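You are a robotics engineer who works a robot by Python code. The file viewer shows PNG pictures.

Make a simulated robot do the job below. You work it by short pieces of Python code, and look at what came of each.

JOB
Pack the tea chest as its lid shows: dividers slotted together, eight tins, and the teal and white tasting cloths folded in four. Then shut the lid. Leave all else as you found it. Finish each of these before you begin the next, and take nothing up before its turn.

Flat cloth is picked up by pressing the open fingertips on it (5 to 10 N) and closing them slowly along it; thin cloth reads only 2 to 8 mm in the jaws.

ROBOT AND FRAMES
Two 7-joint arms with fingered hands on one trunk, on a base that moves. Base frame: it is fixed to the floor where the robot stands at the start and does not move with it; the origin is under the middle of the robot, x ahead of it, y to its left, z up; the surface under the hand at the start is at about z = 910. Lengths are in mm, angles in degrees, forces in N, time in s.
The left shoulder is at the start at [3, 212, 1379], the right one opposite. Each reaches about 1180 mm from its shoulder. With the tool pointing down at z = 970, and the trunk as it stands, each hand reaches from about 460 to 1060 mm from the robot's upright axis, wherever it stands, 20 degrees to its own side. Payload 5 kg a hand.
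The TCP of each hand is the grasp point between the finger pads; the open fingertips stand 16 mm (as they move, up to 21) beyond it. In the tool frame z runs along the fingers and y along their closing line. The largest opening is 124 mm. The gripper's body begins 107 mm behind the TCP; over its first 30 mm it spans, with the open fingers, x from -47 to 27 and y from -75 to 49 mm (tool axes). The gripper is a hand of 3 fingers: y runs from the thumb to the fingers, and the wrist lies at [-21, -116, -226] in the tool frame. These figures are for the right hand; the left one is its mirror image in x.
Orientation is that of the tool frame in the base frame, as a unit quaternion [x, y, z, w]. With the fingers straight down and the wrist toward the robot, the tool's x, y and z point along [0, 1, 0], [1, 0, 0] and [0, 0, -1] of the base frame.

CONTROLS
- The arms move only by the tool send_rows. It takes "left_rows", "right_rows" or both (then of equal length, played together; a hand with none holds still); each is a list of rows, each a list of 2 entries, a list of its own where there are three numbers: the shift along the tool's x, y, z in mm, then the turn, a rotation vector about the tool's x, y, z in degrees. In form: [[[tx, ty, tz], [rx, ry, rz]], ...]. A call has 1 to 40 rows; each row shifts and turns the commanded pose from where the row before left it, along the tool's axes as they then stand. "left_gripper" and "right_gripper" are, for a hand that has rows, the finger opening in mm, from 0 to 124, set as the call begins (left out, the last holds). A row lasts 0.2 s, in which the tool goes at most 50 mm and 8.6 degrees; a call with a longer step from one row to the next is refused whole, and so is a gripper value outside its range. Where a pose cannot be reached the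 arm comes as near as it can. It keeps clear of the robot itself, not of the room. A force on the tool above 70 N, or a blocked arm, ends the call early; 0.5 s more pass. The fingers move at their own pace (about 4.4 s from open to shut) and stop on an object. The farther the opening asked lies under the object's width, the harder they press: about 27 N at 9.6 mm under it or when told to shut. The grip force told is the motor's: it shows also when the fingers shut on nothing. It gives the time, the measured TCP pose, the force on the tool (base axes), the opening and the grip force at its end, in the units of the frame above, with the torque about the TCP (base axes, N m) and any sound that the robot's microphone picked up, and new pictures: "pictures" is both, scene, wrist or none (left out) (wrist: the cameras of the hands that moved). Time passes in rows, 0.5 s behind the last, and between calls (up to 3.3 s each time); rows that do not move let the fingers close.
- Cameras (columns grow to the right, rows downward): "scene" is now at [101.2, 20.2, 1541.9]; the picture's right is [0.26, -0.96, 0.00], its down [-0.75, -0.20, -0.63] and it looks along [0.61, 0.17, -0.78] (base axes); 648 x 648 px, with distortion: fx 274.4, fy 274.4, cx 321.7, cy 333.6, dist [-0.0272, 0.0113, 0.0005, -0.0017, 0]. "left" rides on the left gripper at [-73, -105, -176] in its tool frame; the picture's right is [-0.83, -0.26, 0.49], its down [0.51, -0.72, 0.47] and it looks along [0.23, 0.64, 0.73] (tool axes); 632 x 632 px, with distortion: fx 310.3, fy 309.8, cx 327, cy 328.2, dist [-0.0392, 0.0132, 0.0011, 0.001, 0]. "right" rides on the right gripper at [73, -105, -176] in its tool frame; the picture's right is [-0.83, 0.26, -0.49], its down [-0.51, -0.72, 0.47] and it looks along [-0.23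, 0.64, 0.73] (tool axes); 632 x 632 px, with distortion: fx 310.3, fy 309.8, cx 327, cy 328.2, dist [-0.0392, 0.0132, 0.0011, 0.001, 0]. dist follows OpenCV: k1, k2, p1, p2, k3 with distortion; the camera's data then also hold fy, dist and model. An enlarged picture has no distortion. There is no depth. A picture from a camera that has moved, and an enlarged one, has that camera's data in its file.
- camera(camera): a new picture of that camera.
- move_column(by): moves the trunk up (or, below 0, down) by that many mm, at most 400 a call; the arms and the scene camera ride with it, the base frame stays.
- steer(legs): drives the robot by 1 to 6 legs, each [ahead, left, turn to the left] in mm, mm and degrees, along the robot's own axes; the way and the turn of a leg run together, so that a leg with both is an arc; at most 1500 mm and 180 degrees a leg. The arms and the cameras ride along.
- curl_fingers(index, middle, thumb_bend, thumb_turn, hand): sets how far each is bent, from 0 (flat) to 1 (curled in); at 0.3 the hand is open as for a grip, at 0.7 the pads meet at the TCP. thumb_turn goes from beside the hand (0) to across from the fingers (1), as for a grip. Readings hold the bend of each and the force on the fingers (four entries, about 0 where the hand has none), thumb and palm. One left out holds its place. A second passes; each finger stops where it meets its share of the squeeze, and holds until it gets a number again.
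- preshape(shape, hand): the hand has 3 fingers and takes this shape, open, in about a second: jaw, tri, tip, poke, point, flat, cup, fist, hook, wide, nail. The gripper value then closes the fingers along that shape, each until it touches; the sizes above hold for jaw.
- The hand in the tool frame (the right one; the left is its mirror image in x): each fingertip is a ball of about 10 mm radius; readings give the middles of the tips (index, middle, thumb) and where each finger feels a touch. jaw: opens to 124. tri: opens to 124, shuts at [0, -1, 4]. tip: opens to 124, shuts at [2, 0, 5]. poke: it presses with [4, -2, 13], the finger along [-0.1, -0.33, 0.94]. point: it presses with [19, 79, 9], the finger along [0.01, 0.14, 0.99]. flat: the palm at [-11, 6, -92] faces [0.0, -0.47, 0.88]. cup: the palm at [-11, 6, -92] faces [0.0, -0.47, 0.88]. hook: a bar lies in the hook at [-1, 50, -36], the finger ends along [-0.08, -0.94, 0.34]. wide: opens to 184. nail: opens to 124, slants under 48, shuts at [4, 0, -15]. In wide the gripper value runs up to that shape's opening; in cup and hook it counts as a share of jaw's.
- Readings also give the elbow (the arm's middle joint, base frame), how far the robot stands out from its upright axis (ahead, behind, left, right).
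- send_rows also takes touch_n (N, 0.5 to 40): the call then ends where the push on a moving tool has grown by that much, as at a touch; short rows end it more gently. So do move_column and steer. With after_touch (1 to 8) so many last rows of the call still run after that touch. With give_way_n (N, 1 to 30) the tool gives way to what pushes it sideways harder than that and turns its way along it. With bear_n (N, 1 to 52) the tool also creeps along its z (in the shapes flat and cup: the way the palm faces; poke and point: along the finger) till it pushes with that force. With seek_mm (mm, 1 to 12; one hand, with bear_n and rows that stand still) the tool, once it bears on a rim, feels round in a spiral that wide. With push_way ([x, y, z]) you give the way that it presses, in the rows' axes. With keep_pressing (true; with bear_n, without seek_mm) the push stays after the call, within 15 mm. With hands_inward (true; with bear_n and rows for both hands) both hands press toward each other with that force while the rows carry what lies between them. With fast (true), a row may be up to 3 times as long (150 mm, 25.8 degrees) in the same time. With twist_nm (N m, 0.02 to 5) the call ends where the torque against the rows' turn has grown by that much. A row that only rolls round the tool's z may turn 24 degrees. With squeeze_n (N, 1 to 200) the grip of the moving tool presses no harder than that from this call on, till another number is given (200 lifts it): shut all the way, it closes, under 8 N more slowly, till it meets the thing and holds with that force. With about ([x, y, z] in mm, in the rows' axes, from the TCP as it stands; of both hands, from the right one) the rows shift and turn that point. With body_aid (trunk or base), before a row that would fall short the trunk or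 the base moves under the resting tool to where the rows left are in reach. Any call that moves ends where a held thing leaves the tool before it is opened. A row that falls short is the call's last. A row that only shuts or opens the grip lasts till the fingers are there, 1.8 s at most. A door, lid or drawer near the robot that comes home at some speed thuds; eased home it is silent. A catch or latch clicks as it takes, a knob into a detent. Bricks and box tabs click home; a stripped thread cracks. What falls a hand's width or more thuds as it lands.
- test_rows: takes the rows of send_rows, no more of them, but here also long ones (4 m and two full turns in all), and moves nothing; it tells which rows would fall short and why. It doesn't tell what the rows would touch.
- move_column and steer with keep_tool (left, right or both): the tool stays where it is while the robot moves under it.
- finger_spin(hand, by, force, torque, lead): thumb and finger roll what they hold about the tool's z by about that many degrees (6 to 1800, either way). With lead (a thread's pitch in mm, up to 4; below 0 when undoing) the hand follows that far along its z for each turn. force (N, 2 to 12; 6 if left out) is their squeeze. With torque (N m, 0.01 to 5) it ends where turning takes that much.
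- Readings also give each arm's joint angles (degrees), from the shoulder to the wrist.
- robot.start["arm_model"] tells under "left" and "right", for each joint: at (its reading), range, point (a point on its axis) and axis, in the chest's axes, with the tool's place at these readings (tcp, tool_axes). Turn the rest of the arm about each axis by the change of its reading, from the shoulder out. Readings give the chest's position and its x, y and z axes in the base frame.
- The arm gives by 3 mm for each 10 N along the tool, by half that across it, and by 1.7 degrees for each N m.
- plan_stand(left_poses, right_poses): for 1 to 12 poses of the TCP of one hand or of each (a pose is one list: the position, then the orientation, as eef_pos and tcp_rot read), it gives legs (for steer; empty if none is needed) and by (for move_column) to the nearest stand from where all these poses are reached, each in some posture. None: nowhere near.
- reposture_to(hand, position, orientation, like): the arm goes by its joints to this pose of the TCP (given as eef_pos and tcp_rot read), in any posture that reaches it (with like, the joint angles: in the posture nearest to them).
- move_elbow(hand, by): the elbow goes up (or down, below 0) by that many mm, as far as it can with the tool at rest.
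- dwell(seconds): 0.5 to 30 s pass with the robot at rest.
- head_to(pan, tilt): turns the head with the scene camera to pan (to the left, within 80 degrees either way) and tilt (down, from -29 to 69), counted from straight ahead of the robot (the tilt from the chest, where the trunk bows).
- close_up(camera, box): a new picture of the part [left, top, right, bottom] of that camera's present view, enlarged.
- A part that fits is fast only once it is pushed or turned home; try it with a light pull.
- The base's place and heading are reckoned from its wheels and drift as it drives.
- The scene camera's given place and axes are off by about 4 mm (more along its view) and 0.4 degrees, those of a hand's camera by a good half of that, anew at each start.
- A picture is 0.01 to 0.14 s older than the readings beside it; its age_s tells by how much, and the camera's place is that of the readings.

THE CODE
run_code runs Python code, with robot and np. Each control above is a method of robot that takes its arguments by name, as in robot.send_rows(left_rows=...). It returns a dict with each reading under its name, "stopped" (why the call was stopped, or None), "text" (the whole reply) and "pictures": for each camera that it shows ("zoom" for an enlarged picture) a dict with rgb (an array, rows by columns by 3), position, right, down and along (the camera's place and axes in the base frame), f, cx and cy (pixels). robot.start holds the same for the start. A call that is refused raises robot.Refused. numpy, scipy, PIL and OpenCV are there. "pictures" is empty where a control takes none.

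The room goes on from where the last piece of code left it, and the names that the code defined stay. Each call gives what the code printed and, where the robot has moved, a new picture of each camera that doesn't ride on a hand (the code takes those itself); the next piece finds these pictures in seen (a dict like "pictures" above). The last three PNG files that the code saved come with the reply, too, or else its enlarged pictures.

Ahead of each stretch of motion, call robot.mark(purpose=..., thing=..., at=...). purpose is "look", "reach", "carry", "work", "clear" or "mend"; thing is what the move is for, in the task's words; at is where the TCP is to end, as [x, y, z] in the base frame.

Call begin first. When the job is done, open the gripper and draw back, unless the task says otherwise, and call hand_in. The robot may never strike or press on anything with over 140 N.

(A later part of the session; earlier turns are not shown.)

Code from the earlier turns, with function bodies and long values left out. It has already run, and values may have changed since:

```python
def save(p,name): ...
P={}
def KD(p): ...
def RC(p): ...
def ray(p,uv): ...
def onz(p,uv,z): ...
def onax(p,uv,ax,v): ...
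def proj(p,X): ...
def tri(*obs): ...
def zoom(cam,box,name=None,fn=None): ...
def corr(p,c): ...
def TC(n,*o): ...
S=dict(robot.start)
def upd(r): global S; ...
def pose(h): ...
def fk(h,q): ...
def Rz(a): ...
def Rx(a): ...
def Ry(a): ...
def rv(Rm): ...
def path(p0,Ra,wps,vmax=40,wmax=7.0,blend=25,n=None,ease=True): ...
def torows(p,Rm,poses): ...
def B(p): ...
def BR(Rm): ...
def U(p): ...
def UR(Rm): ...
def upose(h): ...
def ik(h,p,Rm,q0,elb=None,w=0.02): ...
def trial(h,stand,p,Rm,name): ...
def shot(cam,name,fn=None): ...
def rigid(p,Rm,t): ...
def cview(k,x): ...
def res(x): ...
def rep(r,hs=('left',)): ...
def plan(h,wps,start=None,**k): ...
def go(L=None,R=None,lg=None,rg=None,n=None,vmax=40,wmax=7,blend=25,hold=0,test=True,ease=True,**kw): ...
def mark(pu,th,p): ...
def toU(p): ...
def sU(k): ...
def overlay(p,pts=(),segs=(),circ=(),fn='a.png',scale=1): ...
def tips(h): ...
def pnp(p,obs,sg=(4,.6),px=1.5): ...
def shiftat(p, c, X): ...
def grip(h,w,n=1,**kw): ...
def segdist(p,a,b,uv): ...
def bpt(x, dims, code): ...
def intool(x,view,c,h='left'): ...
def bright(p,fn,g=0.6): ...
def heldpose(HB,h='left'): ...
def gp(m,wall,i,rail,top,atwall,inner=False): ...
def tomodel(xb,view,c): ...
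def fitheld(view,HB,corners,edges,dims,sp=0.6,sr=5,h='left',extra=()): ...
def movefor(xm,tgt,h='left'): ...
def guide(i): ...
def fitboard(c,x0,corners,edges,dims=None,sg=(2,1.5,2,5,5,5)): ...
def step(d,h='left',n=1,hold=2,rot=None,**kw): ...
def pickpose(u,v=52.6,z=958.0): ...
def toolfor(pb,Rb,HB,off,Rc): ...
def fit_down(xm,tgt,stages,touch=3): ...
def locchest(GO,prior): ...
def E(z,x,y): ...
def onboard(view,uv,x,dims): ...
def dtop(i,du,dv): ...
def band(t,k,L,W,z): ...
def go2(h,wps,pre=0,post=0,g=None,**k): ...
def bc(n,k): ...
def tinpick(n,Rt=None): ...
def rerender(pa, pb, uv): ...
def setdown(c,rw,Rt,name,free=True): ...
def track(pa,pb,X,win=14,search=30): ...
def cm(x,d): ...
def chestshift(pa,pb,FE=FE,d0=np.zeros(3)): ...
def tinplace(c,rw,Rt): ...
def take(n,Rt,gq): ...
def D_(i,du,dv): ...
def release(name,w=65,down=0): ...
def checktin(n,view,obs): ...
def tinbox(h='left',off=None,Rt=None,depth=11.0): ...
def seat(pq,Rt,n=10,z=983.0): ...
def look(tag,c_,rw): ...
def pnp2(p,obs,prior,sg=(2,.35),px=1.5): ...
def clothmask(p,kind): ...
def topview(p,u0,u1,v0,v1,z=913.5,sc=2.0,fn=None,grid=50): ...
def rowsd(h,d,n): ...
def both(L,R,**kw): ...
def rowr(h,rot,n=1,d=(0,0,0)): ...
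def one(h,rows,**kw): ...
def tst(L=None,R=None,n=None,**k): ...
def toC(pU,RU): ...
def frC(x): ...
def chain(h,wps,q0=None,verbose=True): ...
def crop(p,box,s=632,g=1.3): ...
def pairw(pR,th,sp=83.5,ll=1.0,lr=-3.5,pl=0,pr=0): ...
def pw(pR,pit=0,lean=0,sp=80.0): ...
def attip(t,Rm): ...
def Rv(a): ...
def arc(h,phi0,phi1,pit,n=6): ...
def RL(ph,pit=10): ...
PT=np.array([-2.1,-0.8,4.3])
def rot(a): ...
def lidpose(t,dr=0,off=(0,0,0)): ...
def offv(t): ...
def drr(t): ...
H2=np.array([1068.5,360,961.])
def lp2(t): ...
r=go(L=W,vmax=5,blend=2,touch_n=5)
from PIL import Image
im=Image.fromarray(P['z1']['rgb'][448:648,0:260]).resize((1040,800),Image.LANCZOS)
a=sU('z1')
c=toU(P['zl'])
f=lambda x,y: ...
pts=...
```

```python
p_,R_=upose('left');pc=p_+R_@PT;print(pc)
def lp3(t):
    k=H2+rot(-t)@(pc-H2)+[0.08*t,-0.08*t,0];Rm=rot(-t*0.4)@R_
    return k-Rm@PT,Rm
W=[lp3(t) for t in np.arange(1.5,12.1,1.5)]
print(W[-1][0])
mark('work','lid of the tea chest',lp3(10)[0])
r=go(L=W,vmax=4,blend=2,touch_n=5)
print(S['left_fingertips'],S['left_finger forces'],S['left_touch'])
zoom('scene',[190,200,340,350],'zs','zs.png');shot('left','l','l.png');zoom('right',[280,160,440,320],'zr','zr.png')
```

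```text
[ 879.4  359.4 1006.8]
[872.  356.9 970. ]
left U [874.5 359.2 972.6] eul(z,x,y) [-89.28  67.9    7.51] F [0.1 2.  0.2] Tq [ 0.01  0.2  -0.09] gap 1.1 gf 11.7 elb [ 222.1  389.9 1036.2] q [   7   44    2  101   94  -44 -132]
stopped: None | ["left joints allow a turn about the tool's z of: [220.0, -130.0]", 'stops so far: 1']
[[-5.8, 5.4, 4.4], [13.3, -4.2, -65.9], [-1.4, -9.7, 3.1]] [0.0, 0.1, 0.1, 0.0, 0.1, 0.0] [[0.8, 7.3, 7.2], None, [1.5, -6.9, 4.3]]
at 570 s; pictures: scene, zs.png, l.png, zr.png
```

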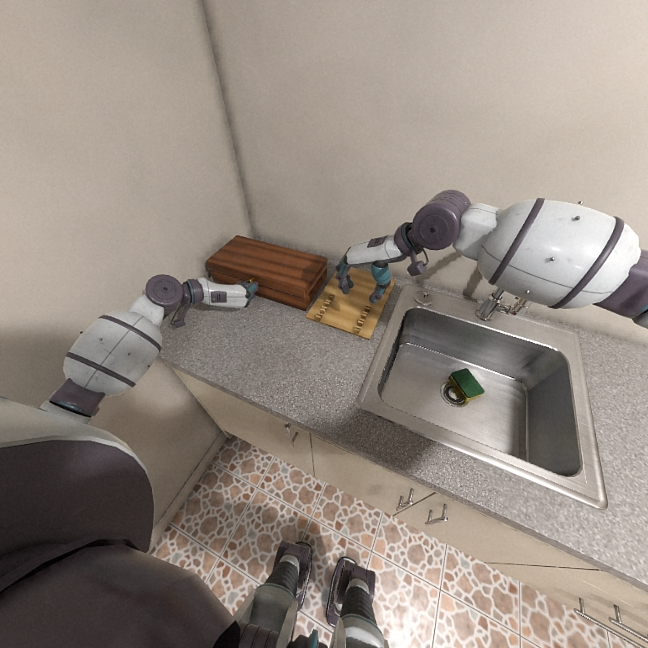

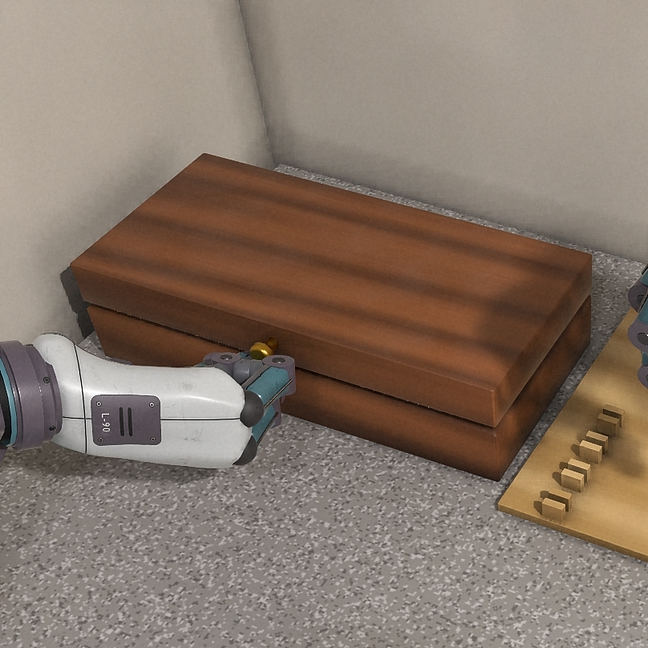

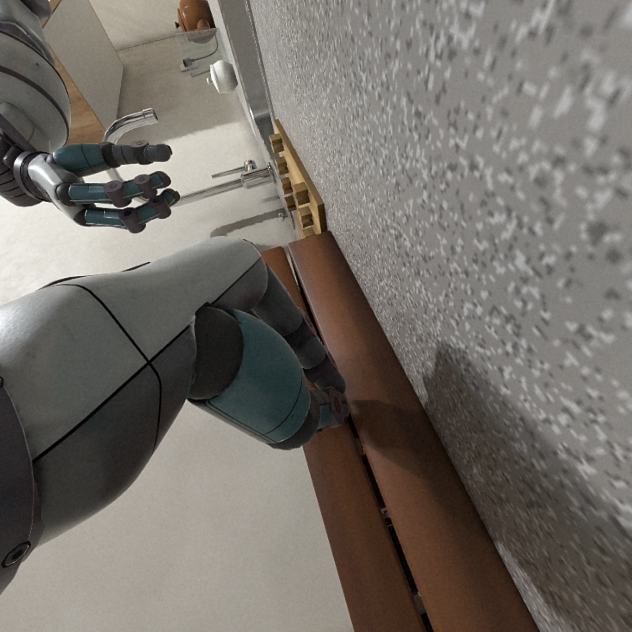

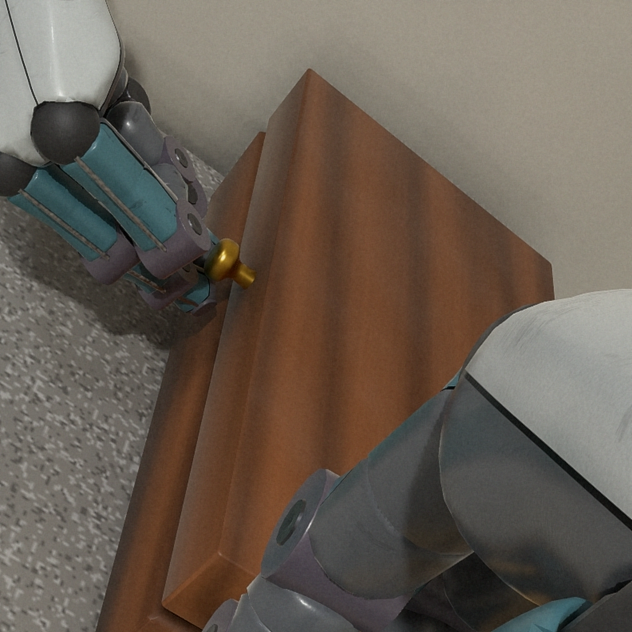

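```python
zoom('scene',[285,250,345,310],'zs','zs.png');bright(P['zs'],'zs.png',0.7)
zoom('left',[255,215,345,305],'zl','zl.png');bright(P['zl'],'zl.png',0.6)
zoom('left',[330,470,480,620],'zl2','zl2.png');bright(P['zl2'],'zl2.png',0.6)
print(r['text'][-600:])
```

```text
ight_finger forces: [0.1, 0.2, 0.1, 0.1, 0.0, 0.1]
right_fingertips: [[9.2, 33.9, 5.2], [-16.1, 35.6, 5.1], [0.4, -35.8, 3.8]]
right_joint angles: [85.0, 36.3, -85.3, 106.0, 82.6, -50.3, -7.8]
right_elbow: [830.7, -410.1, 1302.1]
left joints allow a turn about the tool's z of: [220.0, -130.0]
trunk travel left (down, up): [-565.0, -1.0]
robot x, y, heading: [297.7, -106.0, 19.6]
stands out: [700.0, 260.0, 650.0, 540.0]
chest position: [280.7, -109.7, 1382.2]
chest axes: [[0.937, 0.3311, -0.1113], [-0.3332, 0.9429, -0.0002], [0.1049, 0.0373, 0.9938]]
head pan, tilt: [15.3, 50.9]
stops so far: 1
at 570 s; pictures: zs.png, zl.png, zl2.png
```

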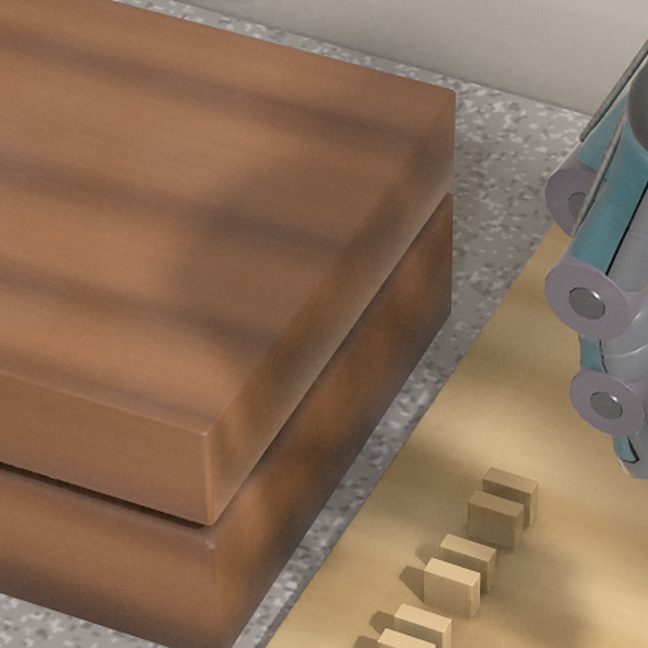

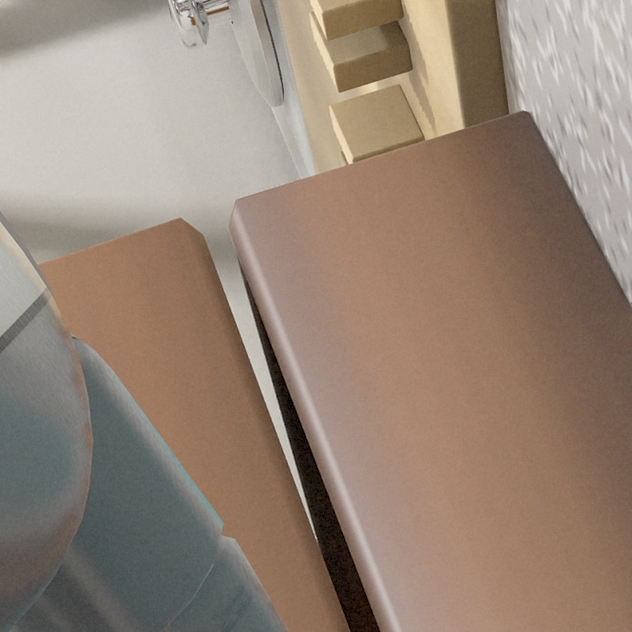

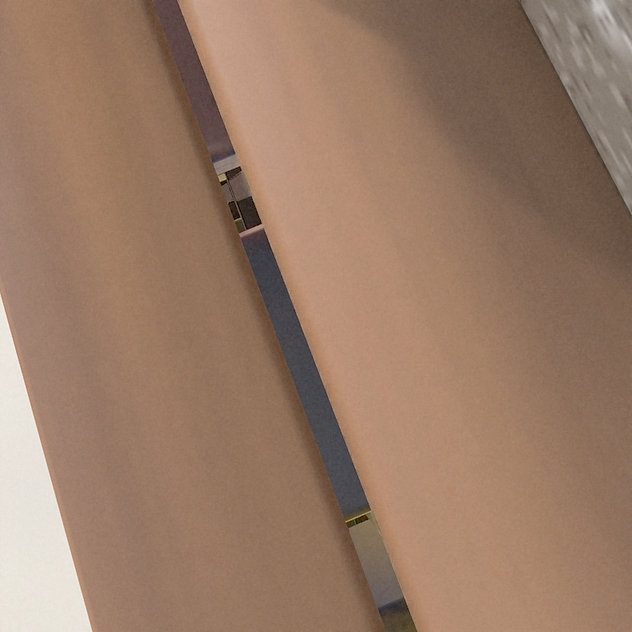

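```python
p_,R_=upose('left')
e=np.array([835,352,990.]);mark('clear','lid of the tea chest',e)
r=go(L=[(p_+[-10,0,-1],R_),(p_+[-25,-2,5],rot(3)@R_),(e,rot(8)@R_)],lg=30,vmax=8,blend=6)
print(r['text'][-200:])
zoom('scene',[190,200,340,350],'zs','zs.png');zoom('left',[255,215,375,335],'zl','zl.png');bright(P['zl'],'zl.png',0.6);shot('left','l','l.png')
```

```text
left U [833.7 351.8 989.5] eul(z,x,y) [-88.96  60.42   7.3 ] F [0.3 0.8 1. ] Tq [-0.02  0.18 -0.12] gap 28.9 gf 0.2 elb [ 195.4  422.9 1074. ] q [   3   50    3  108   90  -46 -118]
stopped: None | ["left joints allow a turn about the tool's z of: [200.0, -80.0]", 'heard: thud', 'stops so far: 1']
, 670.0, 540.0]
chest position: [280.7, -110.0, 1382.2]
chest axes: [[0.937, 0.3311, -0.1113], [-0.3332, 0.9429, 0.0], [0.105, 0.0371, 0.9938]]
head pan, tilt: [15.3, 50.9]
heard: thud
stops so far: 1
at 573 s; pictures: scene, zs.png, zl.png, l.png
```

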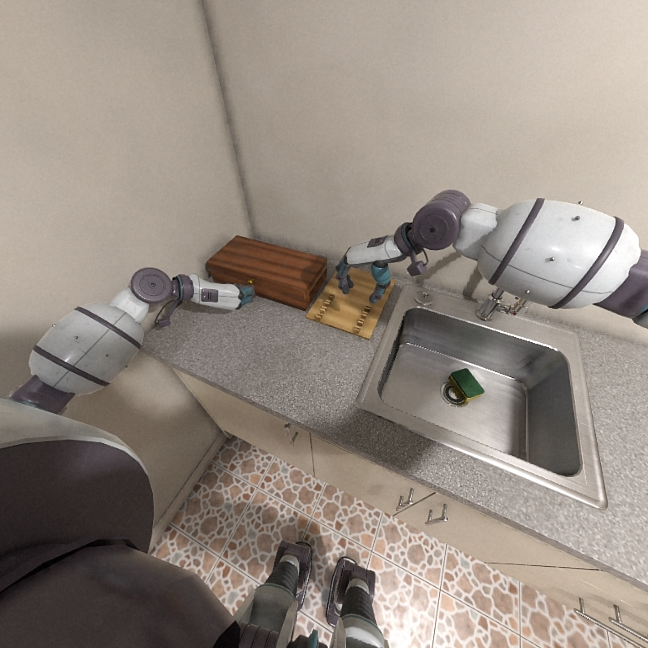

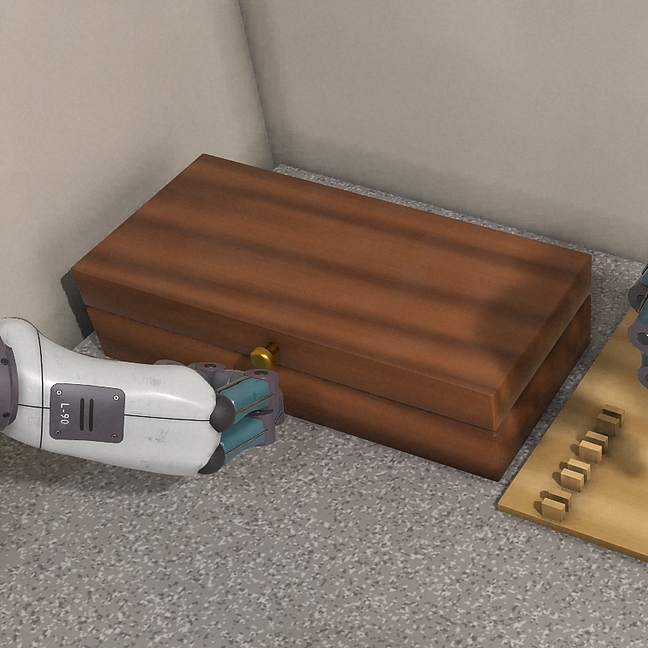

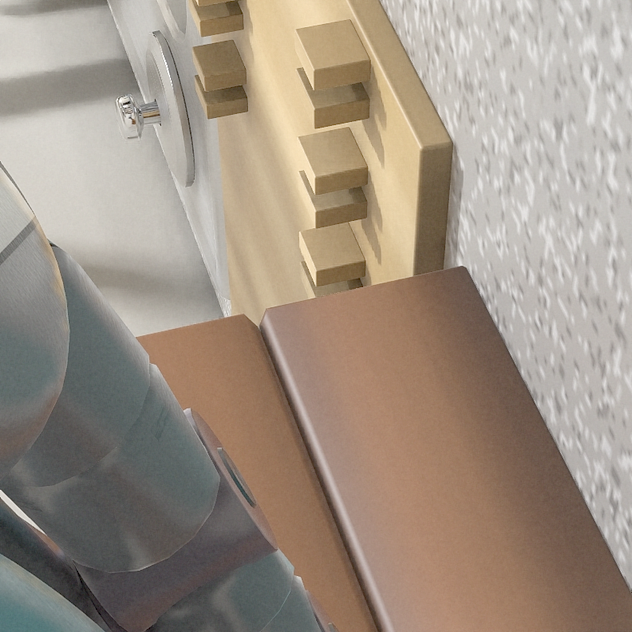

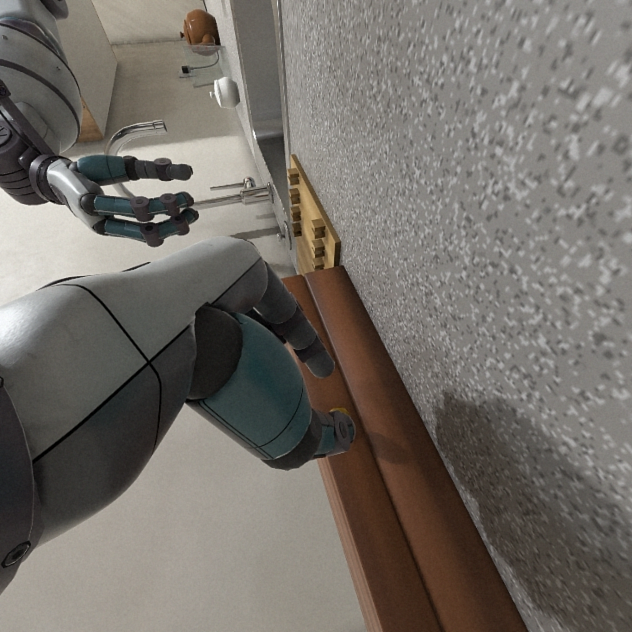

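```python
p_,R_=upose('left')
W=[((805,325,1012),rot(4)@R_),((785,270,1050),rot(12)@R_)]
chain('left',W);print(tst(W,vmax=20))
mark('clear','tea chest',(785,270,1050))
r=go(L=W,lg=70,vmax=18,blend=20)
zoom('scene',[190,200,400,360],'zs','zs.png');shot('left','l','l.png');shot('right','r','r.png')
```

```text
left [ 805  325 1012] err 0.0 0.0 q [   0   53    4  115   86  -47 -107] elb [ 179.  437. 1095.] wr [ 617.  408. 1162.]
left [ 785  270 1050] err 0.0 0.0 q [  5  57   1 123  79 -54 -88] elb [ 202.  456. 1118.] wr [ 619.  353. 1224.]
every row is in reach
left fingertips at the last pose, as now bent (base frame): [[738.0, 376.0, 1044.0], [696.0, 390.0, 1099.0], [724.0, 425.0, 1050.0]]
left U [ 785.9  269.9 1050.3] eul(z,x,y) [-88.85  48.47   7.47] F [0.5 0.3 1.6] Tq [ 0.06  0.26 -0.06] gap 70.4 gf 0.0 elb [ 201.2  462.7 1129. ] q [  5  58   0 123  79 -52 -87]
stopped: None | ["left joints allow a turn about the tool's z of: [190.0, -90.0]", 'stops so far: 1']
at 575 s; pictures: scene, zs.png, l.png, r.png
```

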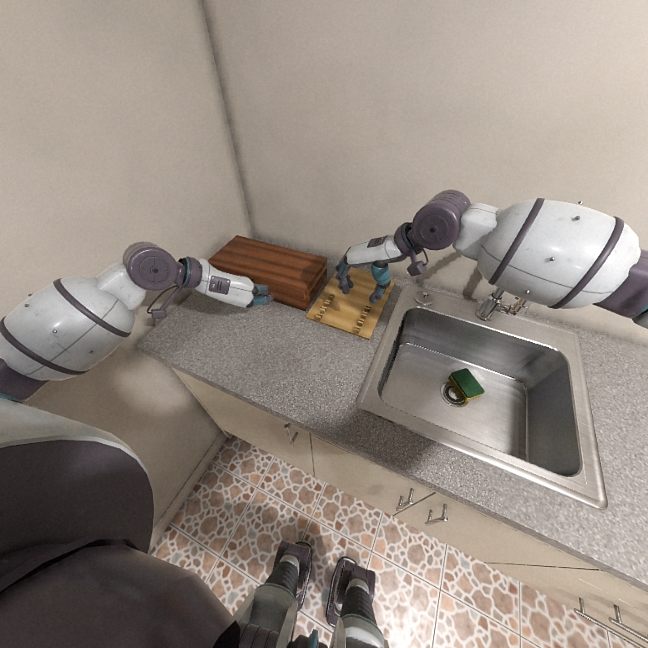

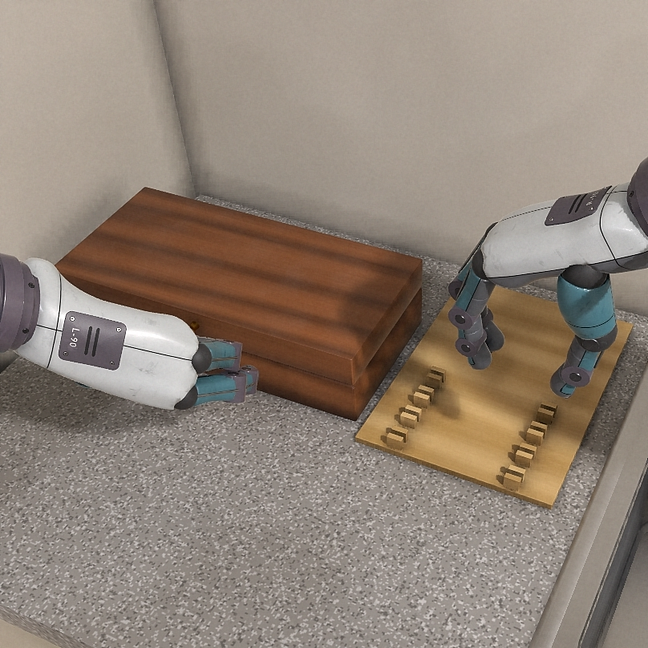

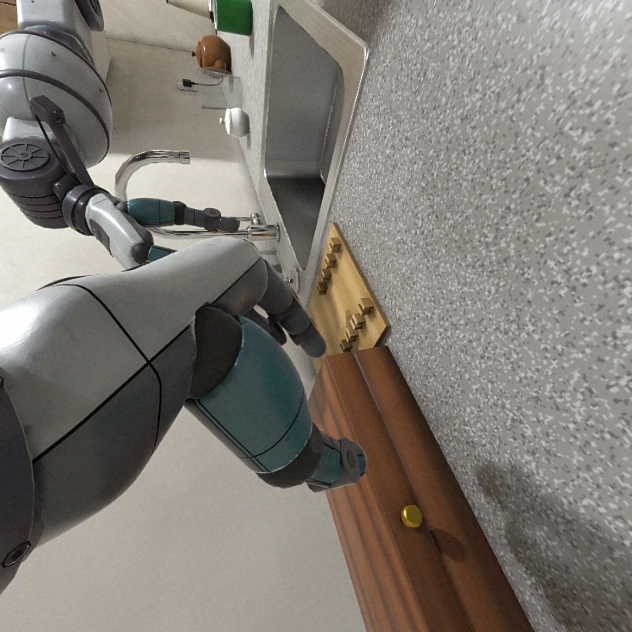

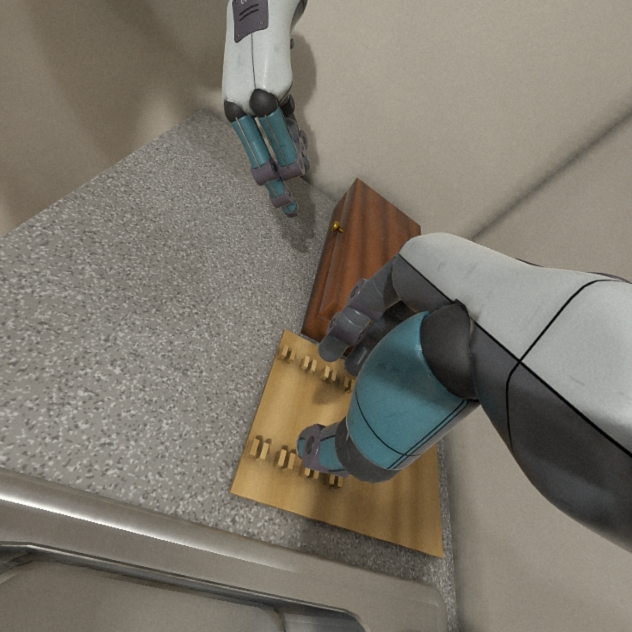

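Request:
hand_in()

```text
Handed in.
```

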